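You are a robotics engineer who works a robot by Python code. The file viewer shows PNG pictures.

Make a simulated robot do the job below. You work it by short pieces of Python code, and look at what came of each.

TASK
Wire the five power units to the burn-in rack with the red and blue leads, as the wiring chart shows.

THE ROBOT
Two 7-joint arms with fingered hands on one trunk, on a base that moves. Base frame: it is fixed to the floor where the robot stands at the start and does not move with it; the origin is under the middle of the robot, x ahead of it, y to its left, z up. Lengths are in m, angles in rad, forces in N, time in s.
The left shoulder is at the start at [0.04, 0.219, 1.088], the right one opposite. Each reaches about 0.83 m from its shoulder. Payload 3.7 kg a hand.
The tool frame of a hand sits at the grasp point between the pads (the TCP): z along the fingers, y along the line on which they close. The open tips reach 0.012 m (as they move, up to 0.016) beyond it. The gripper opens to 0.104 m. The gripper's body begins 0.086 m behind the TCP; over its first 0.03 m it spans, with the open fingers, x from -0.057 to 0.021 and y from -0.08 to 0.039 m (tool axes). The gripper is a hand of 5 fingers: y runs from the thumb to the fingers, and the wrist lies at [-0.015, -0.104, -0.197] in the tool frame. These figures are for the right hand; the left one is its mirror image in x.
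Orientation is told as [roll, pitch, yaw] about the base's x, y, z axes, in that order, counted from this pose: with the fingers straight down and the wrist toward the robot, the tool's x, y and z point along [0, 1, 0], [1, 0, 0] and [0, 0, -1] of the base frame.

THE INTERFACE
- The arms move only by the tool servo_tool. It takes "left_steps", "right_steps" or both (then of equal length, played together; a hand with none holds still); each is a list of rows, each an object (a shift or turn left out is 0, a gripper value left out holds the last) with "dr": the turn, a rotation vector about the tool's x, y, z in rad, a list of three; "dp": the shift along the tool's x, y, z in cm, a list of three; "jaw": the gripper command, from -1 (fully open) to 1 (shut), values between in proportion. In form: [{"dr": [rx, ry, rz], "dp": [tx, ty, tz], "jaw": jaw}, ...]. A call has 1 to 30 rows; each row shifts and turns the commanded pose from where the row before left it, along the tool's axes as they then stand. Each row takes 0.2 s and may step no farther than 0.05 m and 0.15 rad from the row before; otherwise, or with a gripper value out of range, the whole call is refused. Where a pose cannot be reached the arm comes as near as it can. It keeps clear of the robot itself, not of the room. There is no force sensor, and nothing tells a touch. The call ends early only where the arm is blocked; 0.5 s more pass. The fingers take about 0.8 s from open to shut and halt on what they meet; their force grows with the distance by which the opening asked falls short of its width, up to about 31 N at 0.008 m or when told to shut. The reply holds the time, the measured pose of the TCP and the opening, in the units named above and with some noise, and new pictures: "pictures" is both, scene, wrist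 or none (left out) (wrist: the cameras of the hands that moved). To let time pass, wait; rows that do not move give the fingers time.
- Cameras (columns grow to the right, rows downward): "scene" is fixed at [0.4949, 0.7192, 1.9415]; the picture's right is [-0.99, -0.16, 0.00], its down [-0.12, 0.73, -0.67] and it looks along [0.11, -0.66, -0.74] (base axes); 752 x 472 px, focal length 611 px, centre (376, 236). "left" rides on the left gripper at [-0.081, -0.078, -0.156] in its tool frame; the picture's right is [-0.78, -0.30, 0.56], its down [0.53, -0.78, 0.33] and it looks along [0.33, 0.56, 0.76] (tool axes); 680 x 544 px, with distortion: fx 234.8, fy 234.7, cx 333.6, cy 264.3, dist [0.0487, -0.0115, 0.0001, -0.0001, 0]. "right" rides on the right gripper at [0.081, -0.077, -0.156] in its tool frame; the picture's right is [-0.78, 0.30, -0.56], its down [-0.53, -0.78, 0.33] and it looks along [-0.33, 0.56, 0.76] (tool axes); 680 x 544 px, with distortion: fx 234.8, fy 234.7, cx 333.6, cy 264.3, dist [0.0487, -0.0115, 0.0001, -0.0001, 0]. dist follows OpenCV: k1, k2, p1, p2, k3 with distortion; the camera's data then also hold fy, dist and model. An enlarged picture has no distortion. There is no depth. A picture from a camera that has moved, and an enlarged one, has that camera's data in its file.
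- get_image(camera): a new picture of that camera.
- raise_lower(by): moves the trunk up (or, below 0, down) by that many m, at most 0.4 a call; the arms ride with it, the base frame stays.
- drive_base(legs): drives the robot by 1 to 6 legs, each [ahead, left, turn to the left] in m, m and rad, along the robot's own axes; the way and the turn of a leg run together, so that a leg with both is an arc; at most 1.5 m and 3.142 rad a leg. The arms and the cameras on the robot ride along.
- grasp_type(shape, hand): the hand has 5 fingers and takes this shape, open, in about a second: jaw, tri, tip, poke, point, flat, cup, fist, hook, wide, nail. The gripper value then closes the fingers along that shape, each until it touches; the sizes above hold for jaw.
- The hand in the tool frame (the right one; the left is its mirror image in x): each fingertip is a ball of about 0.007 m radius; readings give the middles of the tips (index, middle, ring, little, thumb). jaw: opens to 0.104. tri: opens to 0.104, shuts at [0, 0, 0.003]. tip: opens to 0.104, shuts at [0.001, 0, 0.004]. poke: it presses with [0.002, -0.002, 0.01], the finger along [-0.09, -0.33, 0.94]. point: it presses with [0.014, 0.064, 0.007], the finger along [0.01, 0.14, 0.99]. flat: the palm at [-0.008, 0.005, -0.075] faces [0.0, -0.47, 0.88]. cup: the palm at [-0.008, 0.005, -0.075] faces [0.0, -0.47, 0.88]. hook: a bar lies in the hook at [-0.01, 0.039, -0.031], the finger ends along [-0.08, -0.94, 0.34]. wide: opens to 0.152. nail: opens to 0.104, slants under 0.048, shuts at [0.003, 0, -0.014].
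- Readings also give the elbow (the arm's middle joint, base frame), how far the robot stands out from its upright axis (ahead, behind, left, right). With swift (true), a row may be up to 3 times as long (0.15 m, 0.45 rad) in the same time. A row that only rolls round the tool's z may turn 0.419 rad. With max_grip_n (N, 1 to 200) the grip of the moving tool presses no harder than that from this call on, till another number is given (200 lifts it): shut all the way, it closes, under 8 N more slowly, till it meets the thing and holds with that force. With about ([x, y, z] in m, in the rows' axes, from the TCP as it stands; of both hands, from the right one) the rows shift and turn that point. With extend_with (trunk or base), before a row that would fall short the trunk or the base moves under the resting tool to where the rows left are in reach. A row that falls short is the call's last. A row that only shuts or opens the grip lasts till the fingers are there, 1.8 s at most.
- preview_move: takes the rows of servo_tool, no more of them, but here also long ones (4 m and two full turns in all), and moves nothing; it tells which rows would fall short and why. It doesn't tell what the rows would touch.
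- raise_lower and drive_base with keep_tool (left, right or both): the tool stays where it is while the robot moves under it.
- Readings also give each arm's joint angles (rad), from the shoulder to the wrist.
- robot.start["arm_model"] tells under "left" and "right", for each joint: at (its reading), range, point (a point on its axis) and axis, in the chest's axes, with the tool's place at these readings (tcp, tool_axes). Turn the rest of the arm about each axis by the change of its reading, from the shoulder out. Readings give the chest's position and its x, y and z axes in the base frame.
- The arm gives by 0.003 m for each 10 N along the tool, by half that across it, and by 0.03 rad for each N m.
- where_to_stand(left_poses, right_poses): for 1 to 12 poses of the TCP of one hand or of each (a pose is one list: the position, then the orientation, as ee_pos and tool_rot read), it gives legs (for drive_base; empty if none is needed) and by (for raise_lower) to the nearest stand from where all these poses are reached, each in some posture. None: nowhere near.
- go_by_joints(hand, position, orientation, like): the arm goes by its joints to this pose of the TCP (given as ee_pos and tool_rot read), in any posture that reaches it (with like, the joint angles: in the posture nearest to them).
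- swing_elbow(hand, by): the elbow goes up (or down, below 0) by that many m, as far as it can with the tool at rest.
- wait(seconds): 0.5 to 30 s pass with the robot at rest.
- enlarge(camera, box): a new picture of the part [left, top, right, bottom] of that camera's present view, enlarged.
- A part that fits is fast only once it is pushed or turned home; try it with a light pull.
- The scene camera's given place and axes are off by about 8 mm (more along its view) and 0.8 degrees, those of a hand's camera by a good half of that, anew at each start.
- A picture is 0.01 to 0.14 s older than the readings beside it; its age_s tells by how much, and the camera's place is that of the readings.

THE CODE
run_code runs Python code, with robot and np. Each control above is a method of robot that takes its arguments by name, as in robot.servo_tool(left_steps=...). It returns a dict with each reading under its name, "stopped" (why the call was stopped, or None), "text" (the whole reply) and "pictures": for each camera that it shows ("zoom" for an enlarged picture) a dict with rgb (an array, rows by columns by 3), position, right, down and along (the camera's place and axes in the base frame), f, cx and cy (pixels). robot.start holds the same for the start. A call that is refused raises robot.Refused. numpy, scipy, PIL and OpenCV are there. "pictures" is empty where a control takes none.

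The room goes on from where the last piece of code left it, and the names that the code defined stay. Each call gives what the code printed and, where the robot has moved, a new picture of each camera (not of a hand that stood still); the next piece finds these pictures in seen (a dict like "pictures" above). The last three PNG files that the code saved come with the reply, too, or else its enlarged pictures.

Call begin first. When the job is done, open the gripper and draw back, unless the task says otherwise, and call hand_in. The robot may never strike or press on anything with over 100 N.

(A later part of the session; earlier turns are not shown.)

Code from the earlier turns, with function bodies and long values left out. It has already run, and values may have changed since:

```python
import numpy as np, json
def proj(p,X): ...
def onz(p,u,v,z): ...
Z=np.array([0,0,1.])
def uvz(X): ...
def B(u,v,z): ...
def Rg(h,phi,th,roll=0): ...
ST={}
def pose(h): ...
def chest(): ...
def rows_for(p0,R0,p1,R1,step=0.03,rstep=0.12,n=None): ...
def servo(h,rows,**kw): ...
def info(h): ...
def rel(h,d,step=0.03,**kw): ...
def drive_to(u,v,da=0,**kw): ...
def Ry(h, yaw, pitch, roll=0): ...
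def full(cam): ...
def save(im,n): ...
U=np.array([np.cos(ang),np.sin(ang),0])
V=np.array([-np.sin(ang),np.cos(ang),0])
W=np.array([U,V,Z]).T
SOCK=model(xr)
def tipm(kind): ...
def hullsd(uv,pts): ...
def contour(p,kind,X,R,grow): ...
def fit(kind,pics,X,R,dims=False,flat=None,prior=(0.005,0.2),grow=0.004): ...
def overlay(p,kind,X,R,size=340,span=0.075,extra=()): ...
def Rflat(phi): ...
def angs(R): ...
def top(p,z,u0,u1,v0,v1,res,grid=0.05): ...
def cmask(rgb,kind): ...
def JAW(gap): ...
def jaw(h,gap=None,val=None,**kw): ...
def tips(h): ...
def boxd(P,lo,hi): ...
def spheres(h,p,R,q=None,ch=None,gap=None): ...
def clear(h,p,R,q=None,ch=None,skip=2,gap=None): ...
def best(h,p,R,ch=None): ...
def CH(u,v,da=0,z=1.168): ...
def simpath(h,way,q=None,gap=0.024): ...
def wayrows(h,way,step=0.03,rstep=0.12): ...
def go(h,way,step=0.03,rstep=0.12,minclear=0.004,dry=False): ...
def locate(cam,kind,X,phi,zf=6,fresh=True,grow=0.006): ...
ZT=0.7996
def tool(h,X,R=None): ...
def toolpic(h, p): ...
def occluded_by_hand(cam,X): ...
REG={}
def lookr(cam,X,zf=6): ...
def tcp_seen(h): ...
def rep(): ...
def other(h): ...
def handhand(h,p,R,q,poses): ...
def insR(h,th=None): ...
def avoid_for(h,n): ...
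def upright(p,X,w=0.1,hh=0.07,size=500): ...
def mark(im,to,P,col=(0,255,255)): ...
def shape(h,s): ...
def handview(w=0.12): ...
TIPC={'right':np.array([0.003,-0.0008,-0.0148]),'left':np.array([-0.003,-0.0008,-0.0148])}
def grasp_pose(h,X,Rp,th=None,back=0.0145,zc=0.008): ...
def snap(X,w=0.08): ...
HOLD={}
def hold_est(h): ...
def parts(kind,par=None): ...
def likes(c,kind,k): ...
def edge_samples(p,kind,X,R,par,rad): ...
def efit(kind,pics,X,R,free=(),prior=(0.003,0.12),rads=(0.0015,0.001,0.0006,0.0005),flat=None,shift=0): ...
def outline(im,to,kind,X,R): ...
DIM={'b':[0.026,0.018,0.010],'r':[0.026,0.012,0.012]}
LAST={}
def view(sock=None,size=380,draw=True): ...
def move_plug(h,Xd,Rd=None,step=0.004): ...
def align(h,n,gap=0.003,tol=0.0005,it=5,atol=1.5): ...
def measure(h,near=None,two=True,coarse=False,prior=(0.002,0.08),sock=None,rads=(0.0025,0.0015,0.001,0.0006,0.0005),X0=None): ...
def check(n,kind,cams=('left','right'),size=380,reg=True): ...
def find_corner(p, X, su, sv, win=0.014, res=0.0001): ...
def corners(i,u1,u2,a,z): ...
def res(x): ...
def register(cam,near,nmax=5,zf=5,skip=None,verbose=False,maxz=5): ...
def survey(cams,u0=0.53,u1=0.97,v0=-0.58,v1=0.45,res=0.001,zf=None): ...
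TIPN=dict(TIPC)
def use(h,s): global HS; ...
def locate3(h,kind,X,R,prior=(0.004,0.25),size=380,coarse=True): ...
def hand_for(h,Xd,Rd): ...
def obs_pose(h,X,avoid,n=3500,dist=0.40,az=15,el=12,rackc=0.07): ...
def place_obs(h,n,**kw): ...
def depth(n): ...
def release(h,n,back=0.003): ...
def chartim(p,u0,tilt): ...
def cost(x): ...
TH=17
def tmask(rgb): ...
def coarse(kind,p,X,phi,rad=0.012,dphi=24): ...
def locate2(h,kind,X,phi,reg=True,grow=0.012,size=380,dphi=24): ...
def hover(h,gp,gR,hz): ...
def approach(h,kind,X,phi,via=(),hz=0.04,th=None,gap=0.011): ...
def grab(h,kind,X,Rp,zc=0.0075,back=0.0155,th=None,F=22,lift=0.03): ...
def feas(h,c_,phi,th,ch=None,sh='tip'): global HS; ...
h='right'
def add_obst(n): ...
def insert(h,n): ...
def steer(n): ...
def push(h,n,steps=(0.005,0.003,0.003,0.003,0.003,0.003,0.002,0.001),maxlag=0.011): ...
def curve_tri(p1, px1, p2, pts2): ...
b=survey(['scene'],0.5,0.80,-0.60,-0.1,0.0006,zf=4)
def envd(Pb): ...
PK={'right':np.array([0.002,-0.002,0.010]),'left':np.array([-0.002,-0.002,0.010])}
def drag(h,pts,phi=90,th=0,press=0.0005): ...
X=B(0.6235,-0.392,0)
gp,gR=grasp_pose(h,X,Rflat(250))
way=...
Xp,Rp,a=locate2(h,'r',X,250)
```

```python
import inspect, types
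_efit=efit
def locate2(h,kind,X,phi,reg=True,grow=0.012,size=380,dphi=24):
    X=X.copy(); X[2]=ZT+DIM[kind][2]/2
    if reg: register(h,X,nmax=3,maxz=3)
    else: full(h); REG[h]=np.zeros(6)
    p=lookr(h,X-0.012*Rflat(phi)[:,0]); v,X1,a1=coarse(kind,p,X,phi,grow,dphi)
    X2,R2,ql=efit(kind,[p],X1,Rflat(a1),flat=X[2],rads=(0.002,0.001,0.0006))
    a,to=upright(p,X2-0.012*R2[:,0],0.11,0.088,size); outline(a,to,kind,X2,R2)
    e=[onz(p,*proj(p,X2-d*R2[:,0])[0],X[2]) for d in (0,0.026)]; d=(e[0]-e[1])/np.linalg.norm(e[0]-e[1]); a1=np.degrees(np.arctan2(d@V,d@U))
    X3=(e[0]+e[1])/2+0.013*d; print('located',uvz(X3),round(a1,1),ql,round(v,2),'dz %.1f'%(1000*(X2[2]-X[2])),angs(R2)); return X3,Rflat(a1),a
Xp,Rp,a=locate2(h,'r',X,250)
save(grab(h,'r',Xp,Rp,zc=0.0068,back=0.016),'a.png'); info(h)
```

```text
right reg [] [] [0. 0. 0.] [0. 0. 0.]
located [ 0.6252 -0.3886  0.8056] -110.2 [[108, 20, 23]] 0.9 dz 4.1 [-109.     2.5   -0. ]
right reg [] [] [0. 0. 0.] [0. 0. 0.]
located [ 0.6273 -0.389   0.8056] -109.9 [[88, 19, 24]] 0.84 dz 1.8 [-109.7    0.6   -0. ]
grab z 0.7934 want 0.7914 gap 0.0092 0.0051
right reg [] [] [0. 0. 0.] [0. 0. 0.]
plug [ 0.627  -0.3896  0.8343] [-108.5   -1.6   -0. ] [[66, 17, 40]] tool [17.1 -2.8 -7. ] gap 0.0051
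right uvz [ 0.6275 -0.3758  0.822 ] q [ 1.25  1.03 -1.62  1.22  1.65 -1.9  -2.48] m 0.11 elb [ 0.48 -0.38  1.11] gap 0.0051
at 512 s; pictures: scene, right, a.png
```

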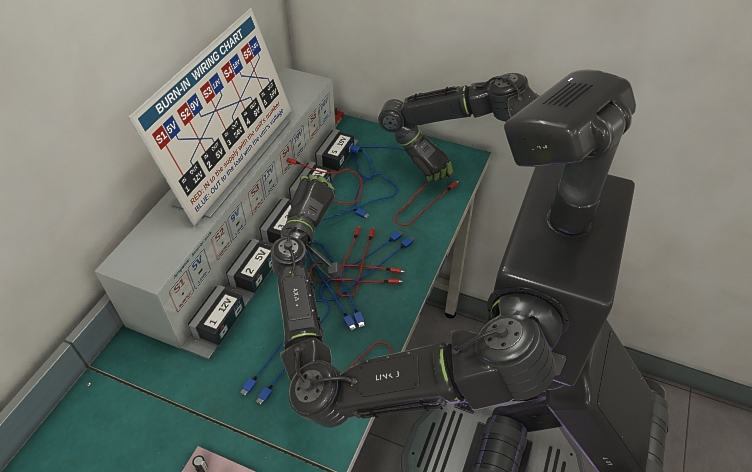

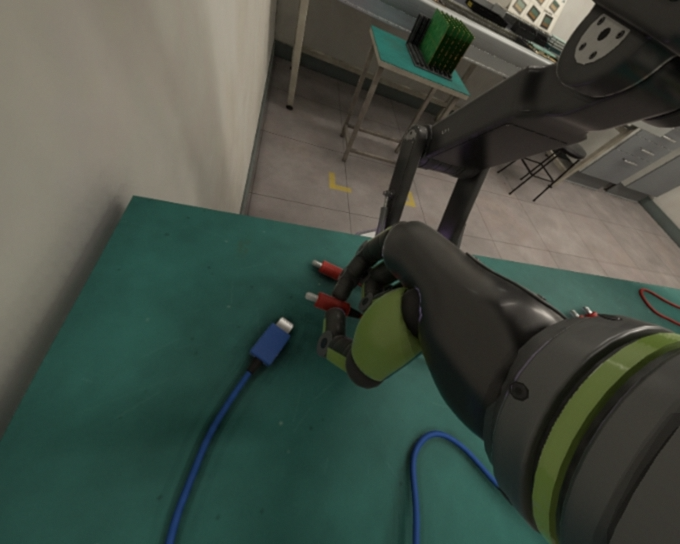

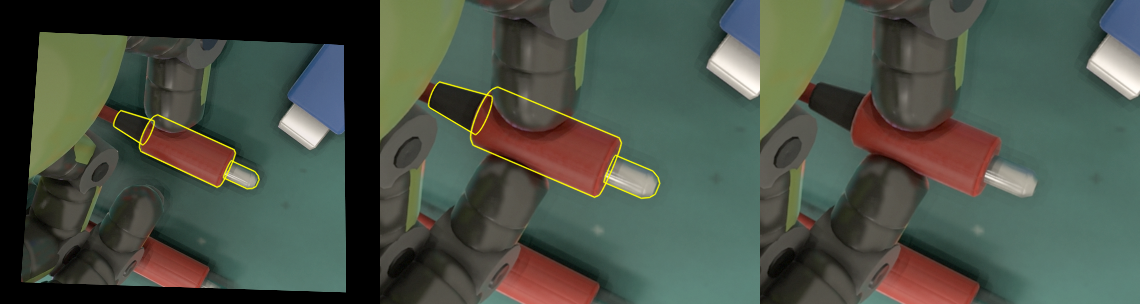

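```python
def carry(h,n,vias,obs=True,dz=0.02,**kw):
    for u,v,z,ph in vias: go(h,[hand_for(h,B(u,v,z),Rflat(ph))],step=0.02)
    if obs: place_obs(h,n,**kw)
    go(h,[hand_for(h,SOCK[n]-0.06*U+dz*Z,Rflat(0)),hand_for(h,SOCK[n]-0.035*U,Rflat(0))],step=0.015)
    measure(h,SOCK[n],sock=n,coarse=True); save(np.hstack([view(n),view(n,draw=False)]),'a.png')
n='I5'; carry(h,n,[(0.64,-0.36,0.89,235),(0.66,-0.31,0.91,180),(0.70,-0.29,0.91,90),(0.79,-0.32,0.89,10)],az=17,el=17)
```

```text
right uvz [ 0.6476 -0.3466  0.8779] q [ 1.43  1.   -1.69  1.16  1.88 -1.97 -2.2 ] m 0.03 elb [ 0.49 -0.37  1.13] gap 0.0051
right uvz [ 0.6739 -0.3068  0.8986] q [ 1.37  1.12 -1.54  1.12  2.22 -1.67 -1.46] m 0.34 elb [ 0.46 -0.4   1.13] gap 0.0051
right uvz [ 0.7024 -0.3044  0.8989] q [ 1.21  1.58 -1.51  1.85  1.59 -0.57  0.36] m 0.66 elb [ 0.32 -0.44  1.17] gap 0.0052
right uvz [ 0.7758 -0.3258  0.8774] q [ 1.31  1.15 -1.58  1.81  0.7  -1.49  2.33] m 0.51 elb [ 0.45 -0.4   1.13] gap 0.0051
observer [0.7467 0.0856 0.9524] az 19 0.97
left uvz [ 0.8355 -0.0737  0.9494] q [ 1.27  0.14 -1.46  1.08 -0.71  0.58  0.96] m 0.54 elb [0.6  0.34 1.07] gap 0.0135
right uvz [ 0.8402 -0.3235  0.8184] q [ 1.23  0.86 -1.57  1.37  0.69 -1.46  2.4 ] m 0.55 elb [ 0.51 -0.34  1.09] gap 0.0049
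tip-sock [-25.2  -2.2  -0.6] [-0.5  0.8  0.1] [[61, 18, 30], [27, 20, 30]] tool [17.3 -2.5 -6.6] gap 0.0049
at 526 s; pictures: scene, right, left, a.png
```

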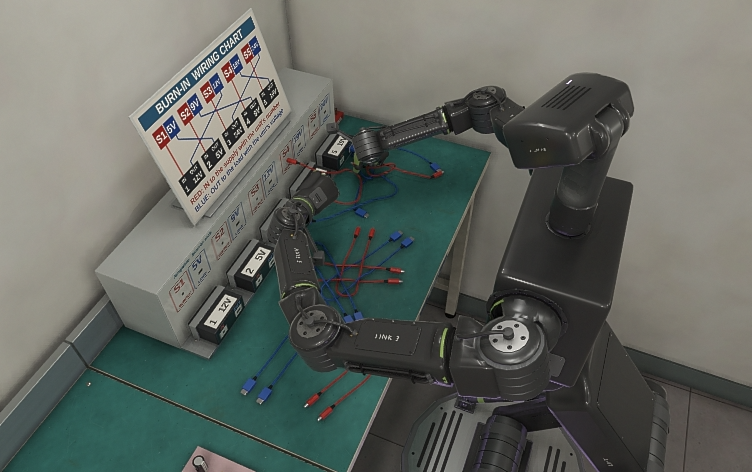

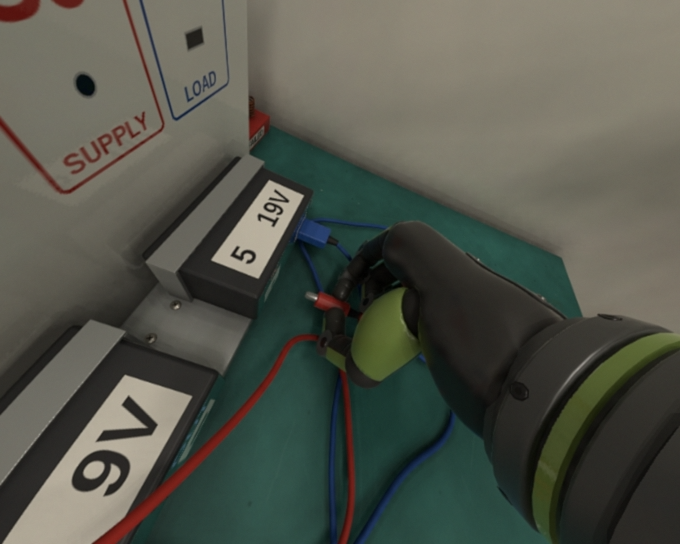

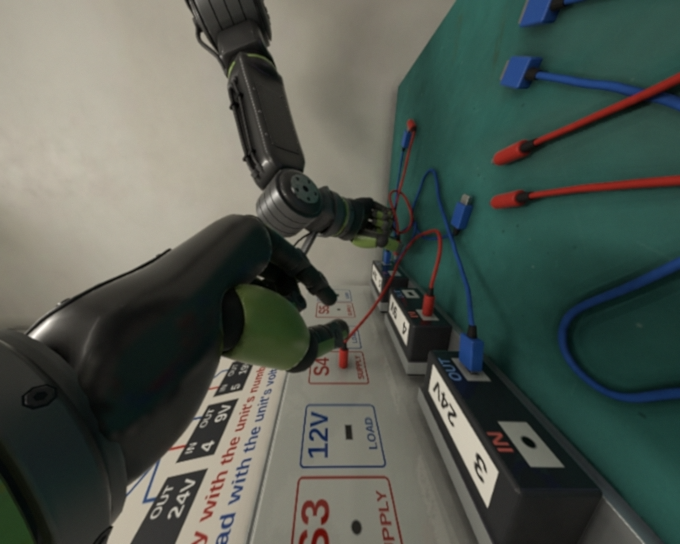

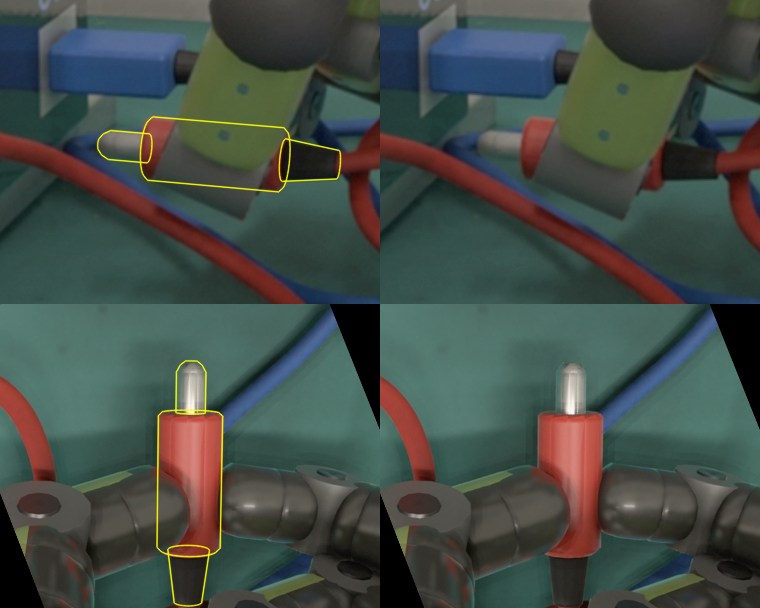

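```python
if insert(h,n):
    go(h,[(B(0.76,-0.36,0.92),Rg(h,10,17)),(B(0.68,-0.42,0.98),Ry(h,0,10))])
    save(survey(['right'],0.52,0.92,-0.56,-0.05,0.0006,zf=1.3),'a.png')
```

```text
tip-sock [-9.6  0.2 -0.3] [-0.4  1.   0.1] [[56, 19, 34], [26, 23, 33]] tool [17.3 -2.6 -6.7] gap 0.0049
tip-sock [-3.4 -0.3 -0.4] [-0.4  0.9  0.1] [[55, 18, 34], [30, 14, 29]] tool [17.3 -2.5 -6.6] gap 0.0049
tip-sock [0.9 0.  0.1] [0.1 0.6 0.1] [[55, 11, 34], [28, 12, 29]] tool [16.9 -2.7 -6.5] gap 0.0049
tip-sock [2.9 0.1 0.3] [2.  1.1 0.1] [[54, 10, 33], [29, 0, 31]] tool [15.7 -3.  -6.9] gap 0.0045
tip-sock [3.6 0.1 0.3] [ 1.3  0.9 -0. ] [[55, 6, 34], [30, 1, 33]] tool [15.7 -2.9 -7.1] gap 0.0039
tip-sock [4.6 0.  0.2] [1.3 1.2 0. ] [[57, 4, 25], [30, 1, 31]] tool [15.2 -2.7 -7.2] gap 0.0039
tip-sock [ 5.6 -0.   0.1] [ 1.3  1.4 -0. ] [[56, 1, 21], [31, 1, 32]] tool [14.4 -2.6 -7.6] gap 0.0039
tip-sock [9.5 0.4 0.6] [ 1.5  1.1 -0. ] [[42, 1, 28], [29, 0, 33]] tool [14.4 -2.7 -7.8] gap 0.0039
tip-sock [9.5 0.3 0.5] [ 1.4  1.2 -0. ] [[41, 0, 24], [30, 0, 33]] tool [14.4 -2.7 -7.8] gap 0.0039
home; lag 7.0
inserted True
check I5 front-face [ 0.1 -0.   0.2] [ 0.8  0.2 -0. ] [[91, 0, 38], [118, 3, 47]]
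right uvz [ 0.6791 -0.4182  0.9795] q [ 1.38  1.82 -1.45  1.88  1.51 -0.67  0.12] m 0.64 elb [ 0.25 -0.43  1.18] gap 0.0236
at 542 s; pictures: scene, right, b.png, a.png
```

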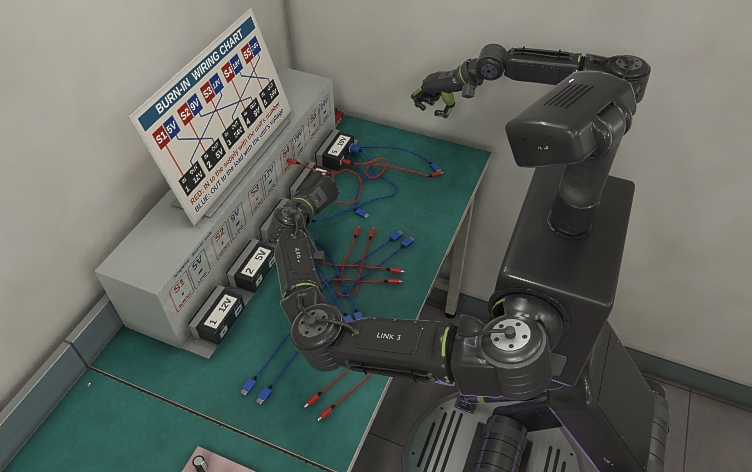

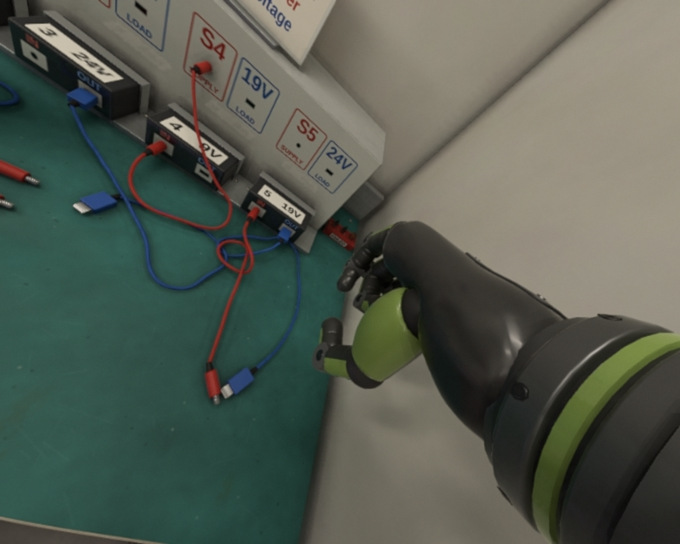

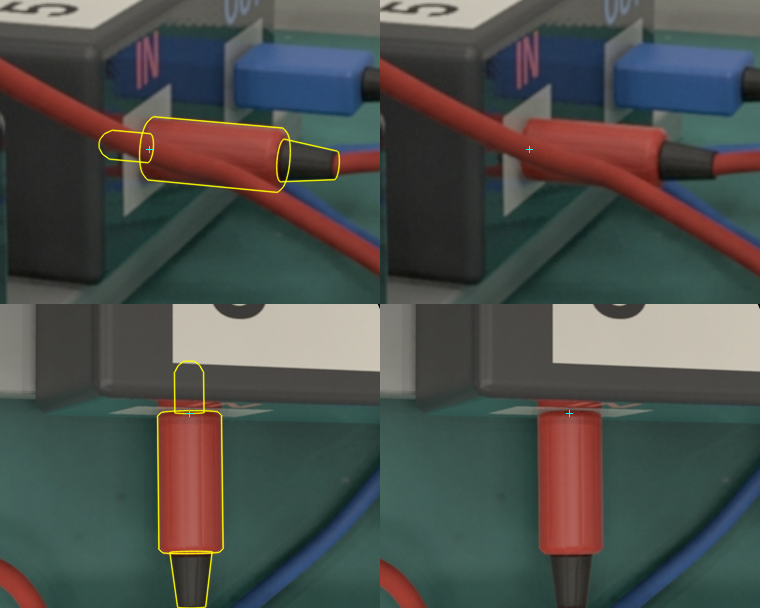

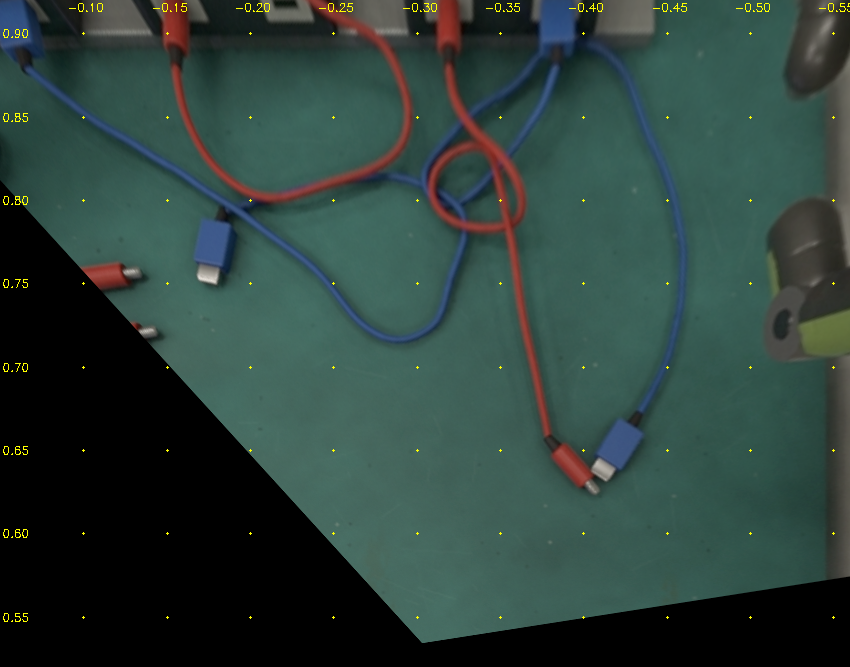

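```python
for nm,c_,phs in [('RB1',(.753,-.11),[-81,-60,-45,-30,0,279,260]),('RB2',(.718,-.12),[-81,-45,-20,0,250]),('BC1',(.662,-.135),[247]),('RC2',(.612,-.035),[195]),('RE2',(.643,-.392),[221]),('BD2',(.776,-.178),[168])]:
    for ph in phs: print(nm,ph,'R',feas('right',c_,ph,17,sh='nail'),'L',feas('left',c_,ph,17,sh='nail')[0])
for n in ['I3','S3','L3','L2','I2']:
    R=Rg('right',0,17); print(n,[ (np.round(m,2),None if q is None else np.round(q,1)) for m,q in [best('right',SOCK[n]-d*U-R@TIPN['right'],R) for d in (0.015,0.07)]])
```

```text
RB1 -81 R (0.13, 0.063, 'rack', array([ 1.3,  0.2, -1.9,  0.8,  1.7, -1.9, -2.6])) L 0.16
RB1 -60 R (0.18, 0.087, 'unit', array([ 1.4,  0.2, -1.9,  1. ,  1.6, -1.8, -2.8])) L -1.0
RB1 -45 R (0.15, 0.102, 'unit', array([ 1.4,  0.3, -2. ,  1.2,  1.5, -1.8, -2.9])) L -1.0
RB1 -30 R (0.05, 0.112, 'unit', array([ 0.5, -0.3, -0. ,  1.4, -1. , -2. ,  2. ])) L -1.0
RB1 0 R (0.14, 0.13, 'unit', array([ 1.2,  0.5, -1.6,  1.7,  0.7, -1.9,  2.9])) L -1.0
RB1 279 R (0.13, 0.063, 'rack', array([ 1.3,  0.2, -1.9,  0.8,  1.7, -1.9, -2.6])) L 0.16
RB1 260 R (0.12, 0.04, 'rack', array([ 1.3,  0.2, -1.8,  0.5,  1.8, -1.9, -2.5])) L 0.25
RB2 -81 R (0.16, 0.086, 'unit', array([ 1.3,  0.3, -1.8,  1.1,  1.7, -1.8, -2.4])) L 0.15
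RB2 -45 R (0.21, 0.128, 'unit', array([ 1.4,  0.4, -2. ,  1.4,  1.4, -1.8, -2.7])) L -1.0
RB2 -20 R (0.07, 0.143, 'unit', array([ 1.5,  0.4, -2.1,  1.6,  1.2, -1.7, -2.9])) L -1.0
RB2 0 R (0.1, 0.163, 'unit', array([ 0.2, -0. , -0.3,  1.8, -0.7, -1.9,  1.7])) L -1.0
RB2 250 R (0.19, 0.068, 'rack', array([ 1.3,  0.4, -1.8,  0.9,  1.9, -1.8, -2.2])) L 0.29
BC1 247 R (0.29, 0.101, 'unit', array([ 1.3,  0.6, -1.8,  1.3,  1.9, -1.7, -2. ])) L 0.28
RC2 195 R (0.83, 0.156, 'wall', array([ 1.1,  0.8, -1.6,  1.6,  2. , -1.2, -1.1])) L 0.6
RE2 221 R (0.19, 0.052, 'wall', array([ 1.2,  0.9, -1.7,  0.7,  1.9, -1.8, -2.4])) L -1.0
BD2 168 R (0.42, 0.036, 'unit', array([ 1. ,  0.6, -0.9,  0.8,  1.7, -1.5, -1.3])) L -1.0
I3 [(np.float64(0.31), array([ 1.3,  0.1, -1.6,  0.9,  0.7, -1.7,  2.6])), (np.float64(0.16), array([ 1.2,  0.2, -1.6,  1.2,  0.7, -1.8,  2.7]))]
S3 [(np.int64(-1), None), (np.float64(0.39), array([ 1.6,  0. , -2. ,  0.9,  1.3, -1.6,  2.6]))]
L3 [(np.float64(0.22), array([ 1.3, -0. , -0.8,  0.6,  0. , -1.7,  2. ])), (np.float64(0.42), array([ 1.7,  0.2, -2.1,  1.1,  1.3, -1.6,  2.6]))]
L2 [(np.int64(-1), None), (np.float64(0.14), array([ 1.4, -0.3, -1.5,  0.5,  0.8, -1.8,  2.4]))]
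I2 [(np.int64(-1), None), (np.float64(0.06), array([ 1.2, -0.3, -1.6,  0.6,  0.7, -1.8,  2.7]))]
at 542 s; pictures: none, as the robot has not moved
```

```python
def park(h):
    c=chest()[0]; v=c@V+(0.27 if h=='left' else -0.27); v=max(v,-0.38); p,R=pose(h); u=c@U+0.48
    way=[(p-0.05*U*(p@U>0.78)+Z*max(0,1.0-p[2]),R),(B(u,v,1.03),Ry(h,-20 if h=='left' else 20,35))]; go(h,way)
park('left'); go('right',[(B(0.68,-0.28,0.98),Ry('right',10,10))])
r=drive_to(0.30,0.135); print(ST['stands out'])
register('left',SOCK['O2'],verbose=True); register('right',SOCK['I3'],verbose=True)
save(survey(['right'],0.55,0.92,-0.30,0.15,0.0006,zf=1.3),'a.png')
```

```text
err [ 0.0047 -0.0009  0.0017] [ 0.0046 -0.0005 -0.0066]
left uvz [0.7371 0.3664 1.0283] q [ 1.98  1.51 -2.15  2.28  0.33 -0.44  1.24] m 0.23 elb [0.33 0.63 1.17] gap 0.0135
right uvz [ 0.6814 -0.2801  0.9802] q [ 1.38  1.71 -1.45  2.19  1.21 -0.74  0.48] m 0.32 elb [ 0.28 -0.44  1.18] gap 0.0236
base (array([0.2995, 0.1357]), np.float64(0.012385792929299505))
[0.508, 0.339, 0.603, 0.599]
left reg ['O2', 'C2b', 'C2d', 'I2', 'C2a', 'C3a', 'C3c', 'I3', 'S3', 'C3d'] [0.05 0.05 0.09 0.06 0.02 0.04 0.18 0.07 0.09 0.07] [-0.3  0.3 -0.1] [-0.6  0.3 -0. ]
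right reg ['I3', 'C3a', 'C3c', 'C3b', 'C2b', 'C2d', 'O2', 'I2'] [0.02 0.05 0.12 0.04 0.03 0.13 0.03 0.04] [ 0.   0.7 -0.2] [ 0.1 -0.9  0.1]
at 550 s; pictures: scene, right, left, a.png
```

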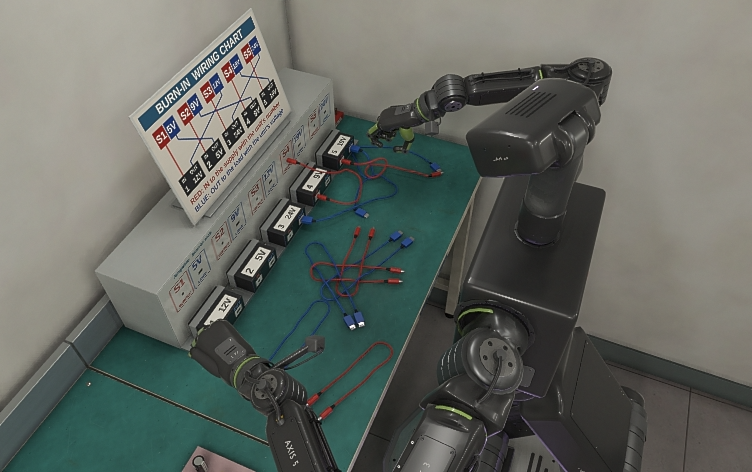

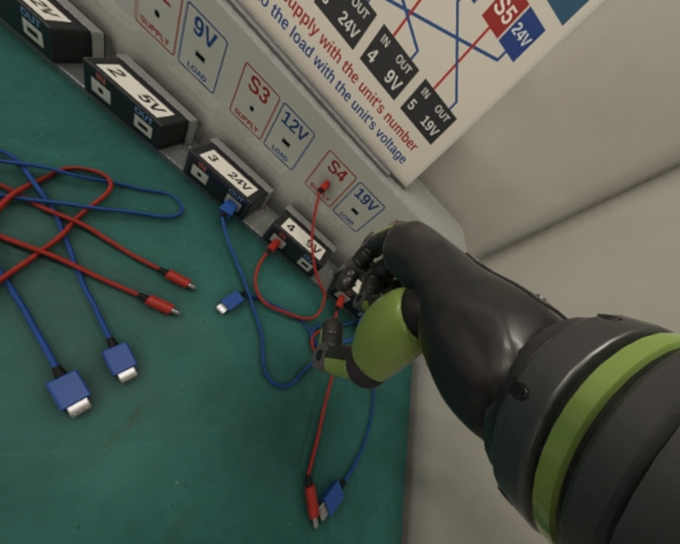

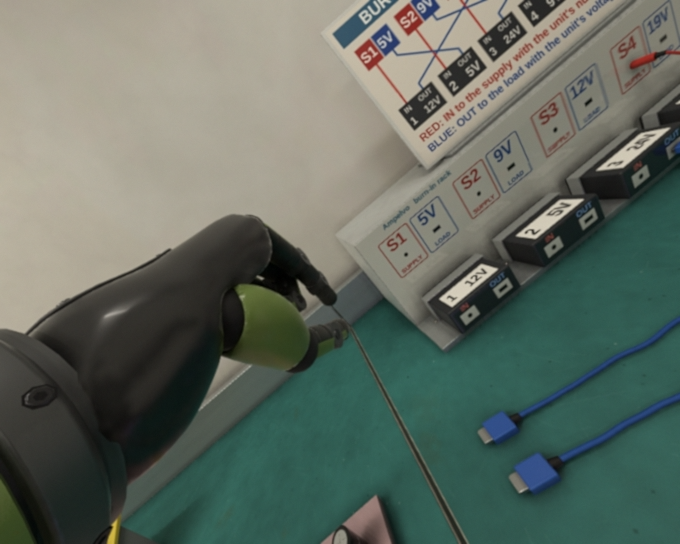

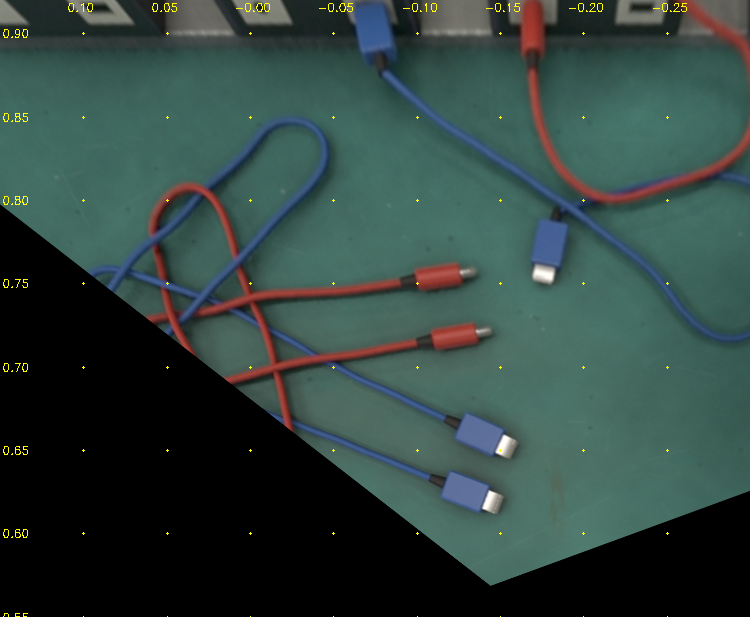

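```python
drag(h,[(0.7365,-0.119),(0.718,-0.121)],phi=100)
use(h,'nail'); X=B(0.7557,-0.125,0); gp,gR=grasp_pose(h,X,Rflat(279)); jaw(h,0.021)
way=[(B(0.70,-0.12,0.92),Rg(h,130,10)),(B(0.69,-0.12,0.91),Rg(h,185,10)),(B(0.71,-0.12,0.88),Rg(h,235,15)),(hover(h,gp,gR,0.035),gR)]
go(h,way+[(gp,gR)],dry=True)
for w in way: go(h,[w])
Xp,Rp,a=locate2(h,'r',X,279); save(a,'a.png')
```

```text
right uvz [ 0.7385 -0.1203  0.8236] q [ 1.12  1.21 -1.6   2.11  0.6  -0.88  1.09] m 0.41 elb [ 0.46 -0.37  1.11] gap 0.0
[0.0015 0.0011 0.0032]
[ 0.0001 -0.0006  0.002 ]
(0.003, 4, 'table') 0.05 0.0002 [ 1.28  0.43 -1.73  1.11  1.59 -1.89 -2.47] {'stopped': None, 'text': 'every row is in reach\nright fingertips at the last pose, as now bent (base frame): [[0.688, -0.286, 0.808], [0.71, -0.266, 0.837], [0.715, -0.249, 0.839], [0.717, -0.236, 0.842], [0.723, -0.288, 0.809]]', 'every row is in reach': '', 'right fingertips at the last pose, as now bent (base frame)': [[0.688, -0.286, 0.808], [0.71, -0.266, 0.837], [0.715, -0.249, 0.839], [0.717, -0.236, 0.842], [0.723, -0.288, 0.809]], 'pictures': {}}
right uvz [ 0.7004 -0.1196  0.9209] q [ 1.27  1.42 -1.45  2.08  1.66 -0.8  -0.07] m 0.43 elb [ 0.41 -0.39  1.16] gap 0.0214
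right uvz [ 0.69   -0.12    0.9103] q [ 1.31  1.15 -1.45  1.71  2.12 -1.33 -1.15] m 0.68 elb [ 0.49 -0.36  1.13] gap 0.0214
right uvz [ 0.7096 -0.1201  0.879 ] q [ 1.35  0.74 -1.56  1.35  1.99 -1.83 -1.78] m 0.17 elb [ 0.59 -0.28  1.12] gap 0.0214
right uvz [ 0.7732 -0.1166  0.8293] q [ 1.43  0.41 -1.87  1.09  1.73 -1.89 -2.51] m 0.12 elb [ 0.64 -0.19  1.12] gap 0.0214
right reg ['C4a'] [0.02] [-2.7 -1.2 -0.5] [0.6 0.3 0.3]
located [ 0.754  -0.126   0.8056] -79.5 [[116, 17, 24]] 0.82 dz 2.9 [-79.5  -0.1  -0. ]
at 568 s; pictures: scene, right, a.png
```

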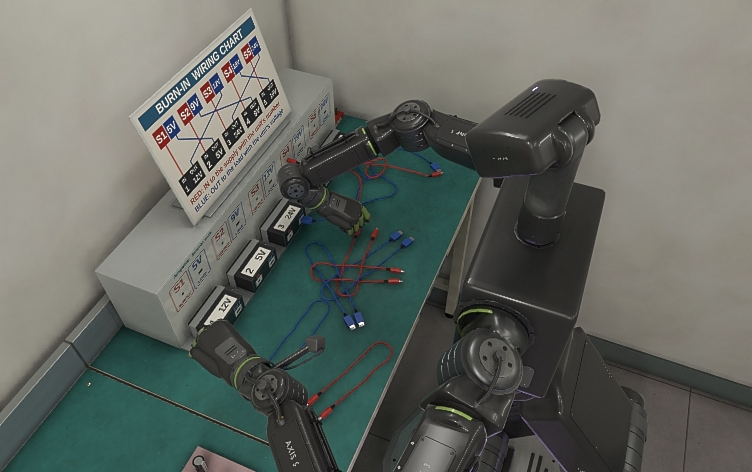

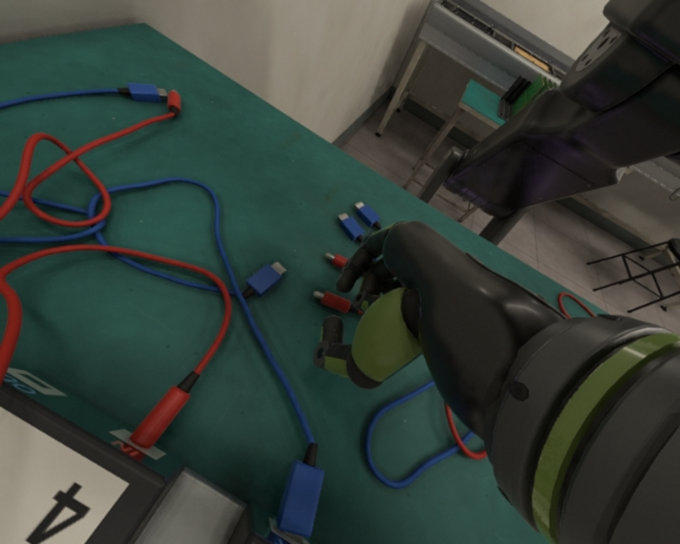

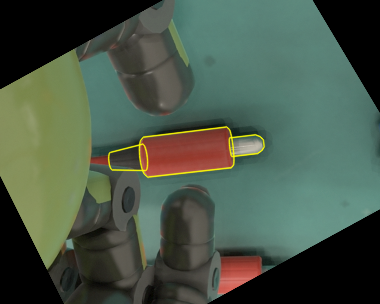

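```python
save(grab(h,'r',Xp,Rp,zc=0.0068,back=0.016),'b.png')
if ST[h+'_finger_gap']>0.002:
    n='I3'; carry(h,n,[(0.73,-0.10,0.88,235),(0.71,-0.08,0.89,180),(0.75,-0.05,0.89,90),(0.81,-0.04,0.885,15)])
```

```text
right reg [] [] [0. 0. 0.] [0. 0. 0.]
located [ 0.7569 -0.1241  0.8056] -79.5 [[87, 18, 35]] 0.79 dz 2.9 [-80.3  -1.7  -0. ]
grab z 0.7933 want 0.7914 gap 0.0111 0.0053
right reg [] [] [0. 0. 0.] [0. 0. 0.]
plug [ 0.7582 -0.1255  0.8311] [-79.6  -1.9   0. ] [[67, 15, 36]] tool [17.6 -2.1 -6.3] gap 0.0053
right uvz [ 0.7375 -0.0875  0.8685] q [ 1.47  0.54 -1.82  1.12  2.13 -1.79 -1.84] m 0.22 elb [ 0.63 -0.23  1.14] gap 0.0053
right uvz [ 0.7238 -0.0786  0.8793] q [ 1.44  0.92 -1.73  1.47  2.26 -1.26 -1.11] m 0.60 elb [ 0.55 -0.32  1.14] gap 0.0053
right uvz [ 0.7523 -0.0632  0.8774] q [ 1.51  1.18 -1.91  2.14  0.74 -0.72  1.47] m 0.37 elb [ 0.48 -0.37  1.16] gap 0.0045
right uvz [ 0.7964 -0.0463  0.8728] q [ 1.31  0.61 -1.65  1.92  0.72 -1.88  2.72] m 0.13 elb [ 0.61 -0.24  1.1 ] gap 0.0051
observer [0.7578 0.4344 0.9579] az 16 1.87
left uvz [0.8201 0.2627 0.9632] q [ 0.93  0.63 -0.87  1.05 -0.59  1.47  1.13] m 0.54 elb [0.56 0.53 1.02] gap 0.0135
right uvz [ 0.8406 -0.0209  0.8182] q [ 1.25  0.36 -1.66  1.49  0.76 -1.85  2.85] m 0.15 elb [ 0.63 -0.17  1.07] gap 0.0049
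tip-sock [-24.    1.5   0.8] [3.5 1.2 0.1] [[61, 16, 35], [35, 13, 38]] tool [18.1 -3.4 -6.2] gap 0.0049
at 593 s; pictures: scene, right, left, b.png, a.png
```

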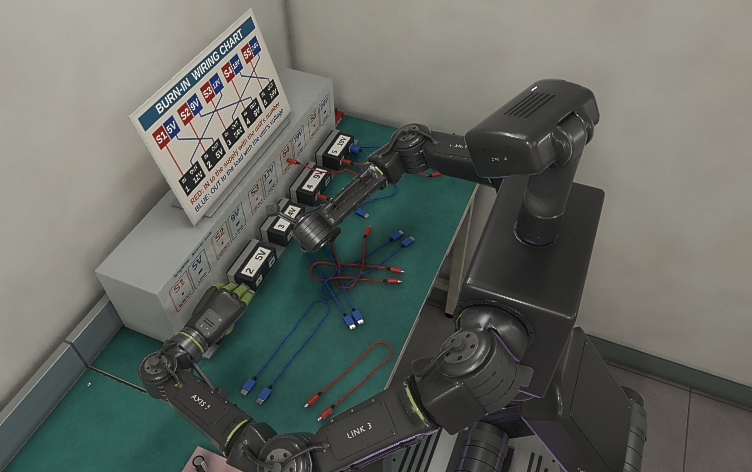

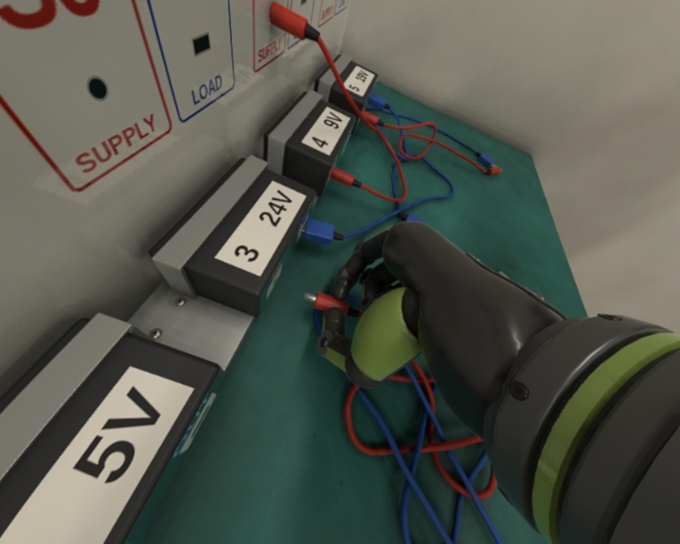

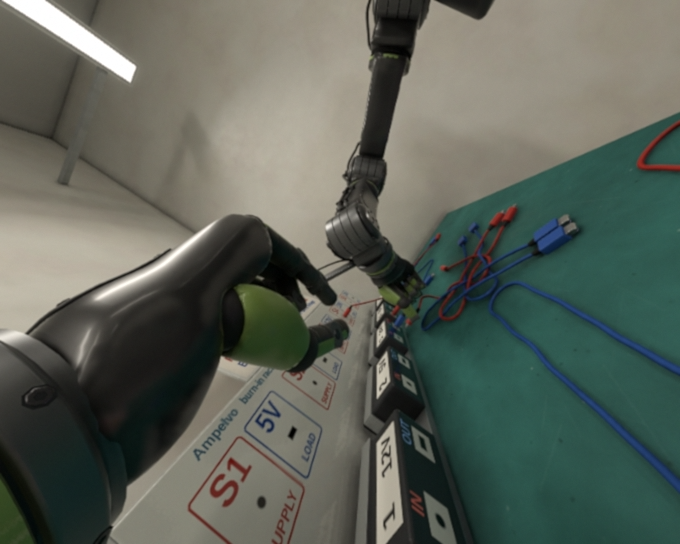

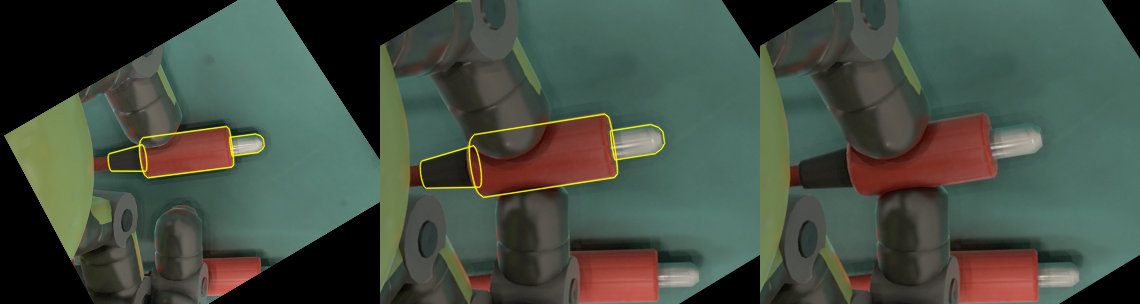

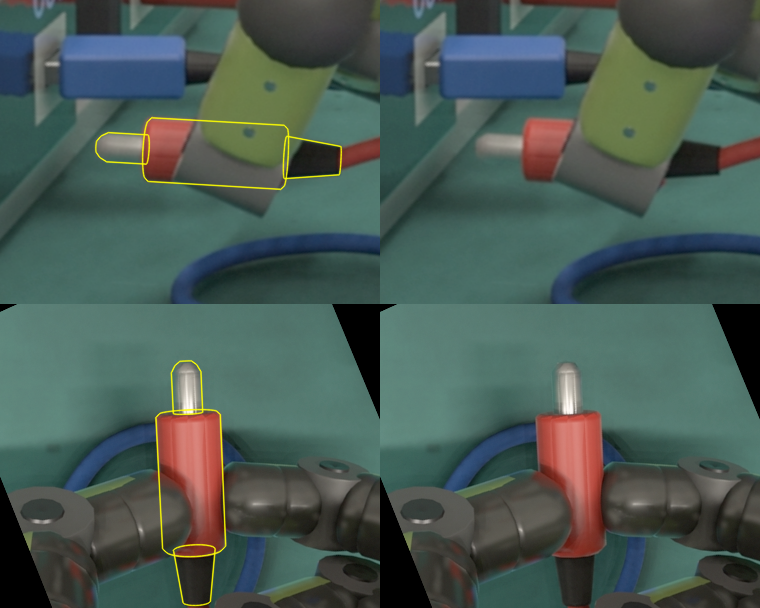

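```python
if insert(h,n):
    a=check('O3','b'); save(np.hstack([a,view('O3',380,draw=False)]),'a.png')
```

```text
tip-sock [-10.5   0.4  -0.3] [0. 0. 0.] [[57, 21, 34], [24, 24, 36]] tool [18.1 -3.3 -6. ] gap 0.0049
tip-sock [-2.9 -0.4  0.1] [-0.1  0.2  0. ] [[56, 12, 34], [26, 35, 34]] tool [18.1 -3.2 -6.2] gap 0.0049
tip-sock [ 1.3 -0.   0.1] [ 0.4  1.2 -0.1] [[53, 10, 33], [28, 13, 36]] tool [18.  -3.4 -6.6] gap 0.0049
tip-sock [ 2.9 -0.   0.1] [-0.6  1.4 -0. ] [[50, 11, 34], [27, 8, 35]] tool [16.5 -3.1 -6.9] gap 0.0036
tip-sock [3.5 0.1 0.2] [-0.1  0.3  0. ] [[48, 11, 34], [25, 6, 36]] tool [16.3 -3.3 -6.7] gap 0.0036
tip-sock [5.  0.1 0.2] [ 0.7  1.1 -0.1] [[51, 5, 40], [28, 8, 38]] tool [15.7 -3.5 -7.3] gap 0.0036
tip-sock [8.2 0.2 0.3] [0.7 0.7 0. ] [[46, 1, 33], [28, 0, 36]] tool [15.3 -3.4 -7.3] gap 0.0037
tip-sock [9.7 0.1 0. ] [ 0.5  0.3 -0. ] [[34, 2, 32], [26, 0, 38]] tool [15.3 -3.3 -7. ] gap 0.0037
tip-sock [9.7 0.1 0.2] [ 0.5  0.3 -0. ] [[36, 0, 33], [26, 0, 38]] tool [15.1 -3.3 -7.2] gap 0.0037
home; lag 7.3
inserted True
check I3 front-face [0.2 0.1 0.3] [ 0.2  0.3 -0. ] [[86, 0, 38], [115, 0, 36]]
check O3 front-face [-1.9 -0.7  0.4] [11.1  0.5  2.3] [[101, 8, 48], [131, 5, 43]]
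at 604 s; pictures: scene, right, b.png, a.png
```

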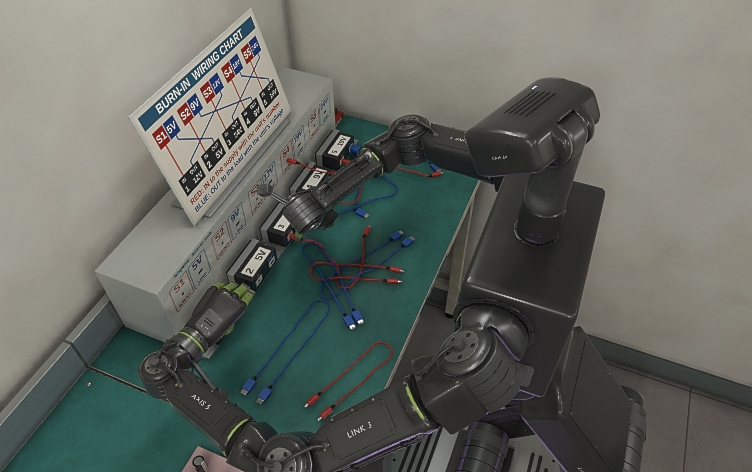

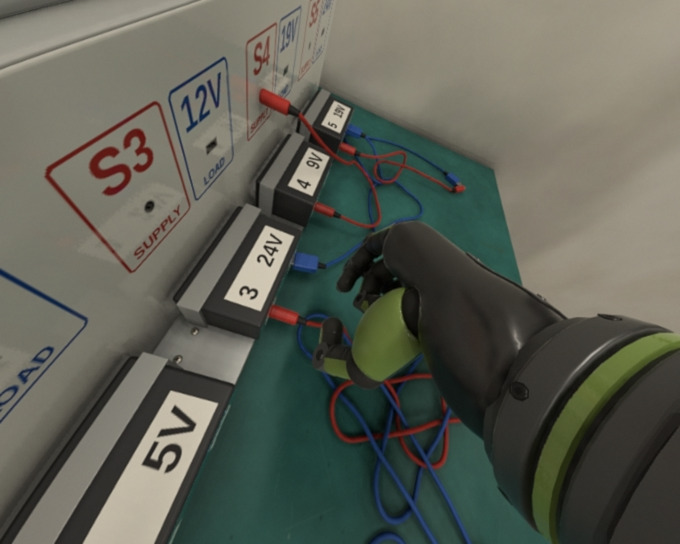

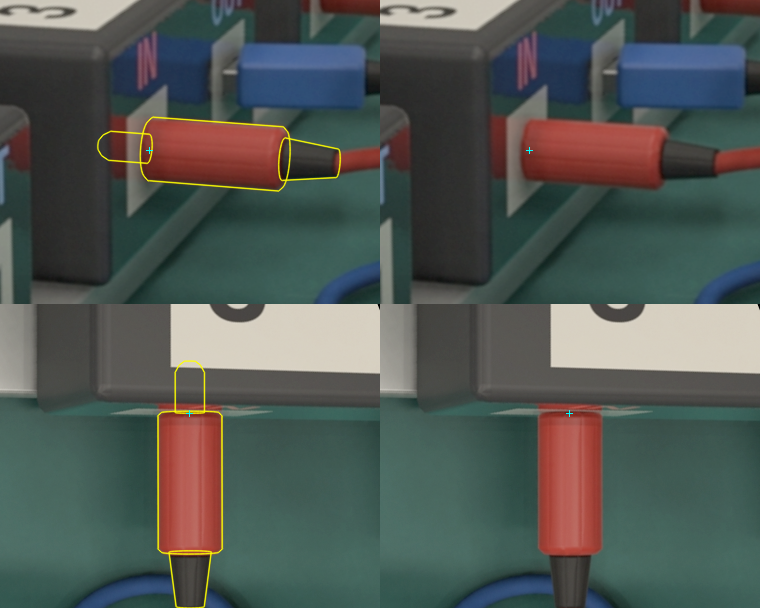

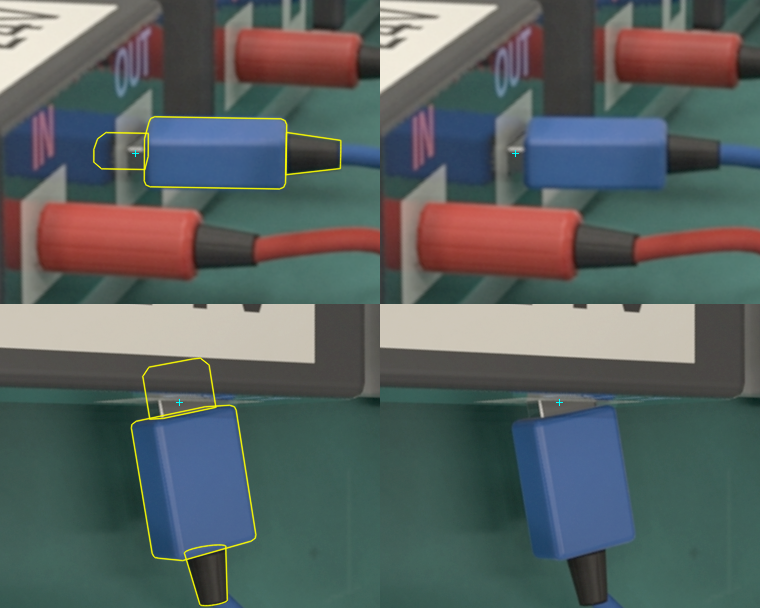

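```python
def reseat(h,n,kind,X,R,th=22,sh='tip'):
    use(h,sh); jaw(h,DIM[kind][1]+0.012); a=angs(R)[0]*0.5; gR=Rg(h,a,th); c_=X-0.0165*R[:,0]; gp=c_-gR@TIPC[h]
    go(h,[(gp+0.06*Z-0.03*U,gR),(gp+0.02*Z-0.005*U,gR)],step=0.02)
    register(h,SOCK[n]); ps,Rs=tcp_seen(h); servo(h,rows_for(ps,Rs,gp+0.016*Z,gR,0.004)+rows_for(gp+0.016*Z,gR,gp,gR,0.004))
    register(h,SOCK[n]); ps,Rs=tcp_seen(h); print('off',uvz(ps-gp))
    if np.linalg.norm(ps-gp)>0.001: rel(h,uvz(gp-ps))
    jaw(h,val=1.0,max_grip_n=6); servo(h,[{'jaw':1.0}]*2,max_grip_n=18); HOLD[h]=(kind,gR.T@(X-gp),gR.T@R)
    measure(h,SOCK[n],sock=n)
    for k in range(7):
        rel(h,np.array([0.002,0,0])+steer(n),step=0.002); measure(h,SOCK[n],sock=n)
        if depth(n)>0.0092 and k>0 and np.abs(angs(LAST['R'])[:2]).max()<2.5: break
    return release(h,n,back=0.002)
save(reseat(h,'O3','b',LAST['X'],LAST['R']),'a.png')
```

```text
right uvz [ 0.8655 -0.0828  0.852 ] q [ 1.3   0.56 -1.63  1.6   0.7  -1.75  2.69] m 0.25 elb [ 0.62 -0.23  1.1 ] gap 0.0287
off [-0.0003 -0.0005  0.0002]
tip-sock [7.2 1.  0.2] [ 9.8 -0.2  1. ] [[81, 3, 46], [46, 5, 40]] tool [15.4 -2.6 10.1] gap 0.0122
tip-sock [7.3 1.  0.1] [ 9.8 -0.3  1.1] [[81, 3, 46], [43, 6, 38]] tool [14.9 -2.1  9.9] gap 0.0121
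tip-sock [7.4 0.9 0.2] [9.5 2.2 1.2] [[83, 5, 45], [50, 2, 39]] tool [14.7 -1.6  8.9] gap 0.012
tip-sock [7.5 0.9 0.2] [8.6 2.  1.7] [[79, 2, 45], [46, 1, 34]] tool [13.9 -1.   8.7] gap 0.0121
tip-sock [8.6 0.8 0.3] [4.8 0.8 2.5] [[76, 12, 47], [52, 0, 37]] tool [12.8  0.6  8.6] gap 0.0122
tip-sock [9.2 0.5 0.2] [1.5 0.2 2.6] [[69, 1, 29], [49, 0, 37]] tool [12.3  1.5  8.6] gap 0.012
check O3 front-face [0.  0.4 0.2] [0.  0.  2.6] [[114, 0, 38], [133, 0, 49]]
at 621 s; pictures: scene, right, a.png
```

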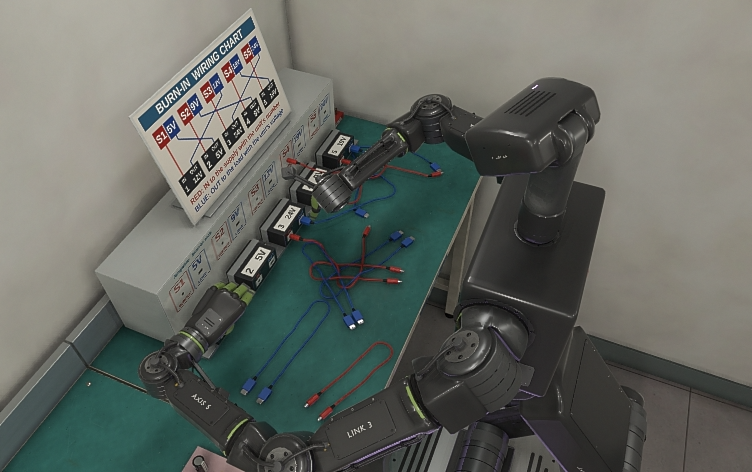

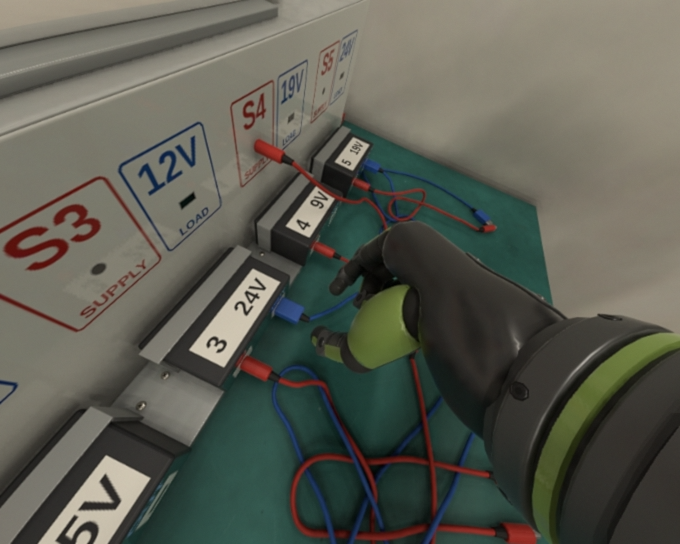

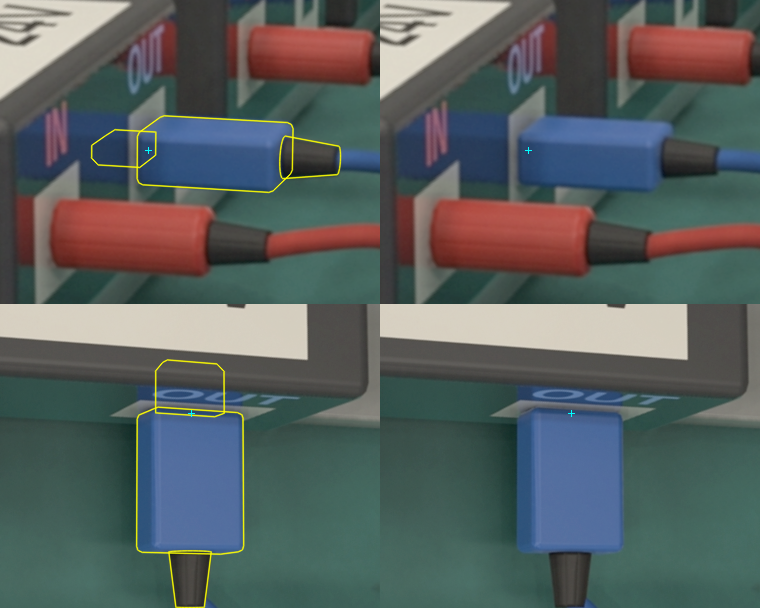

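```python
go(h,[(B(0.76,-0.12,0.94),Rg(h,30,15)),(B(0.72,-0.18,0.98),Ry(h,10,0))])
save(survey(['right'],0.55,0.92,-0.22,0.22,0.0005,zf=1.3),'a.png')
```

```text
right uvz [ 0.7175 -0.1791  0.9803] q [ 1.61  1.51 -1.58  2.24  1.21 -1.05  0.67] m 0.27 elb [ 0.39 -0.4   1.17] gap 0.0314
at 625 s; pictures: scene, right, a.png
```

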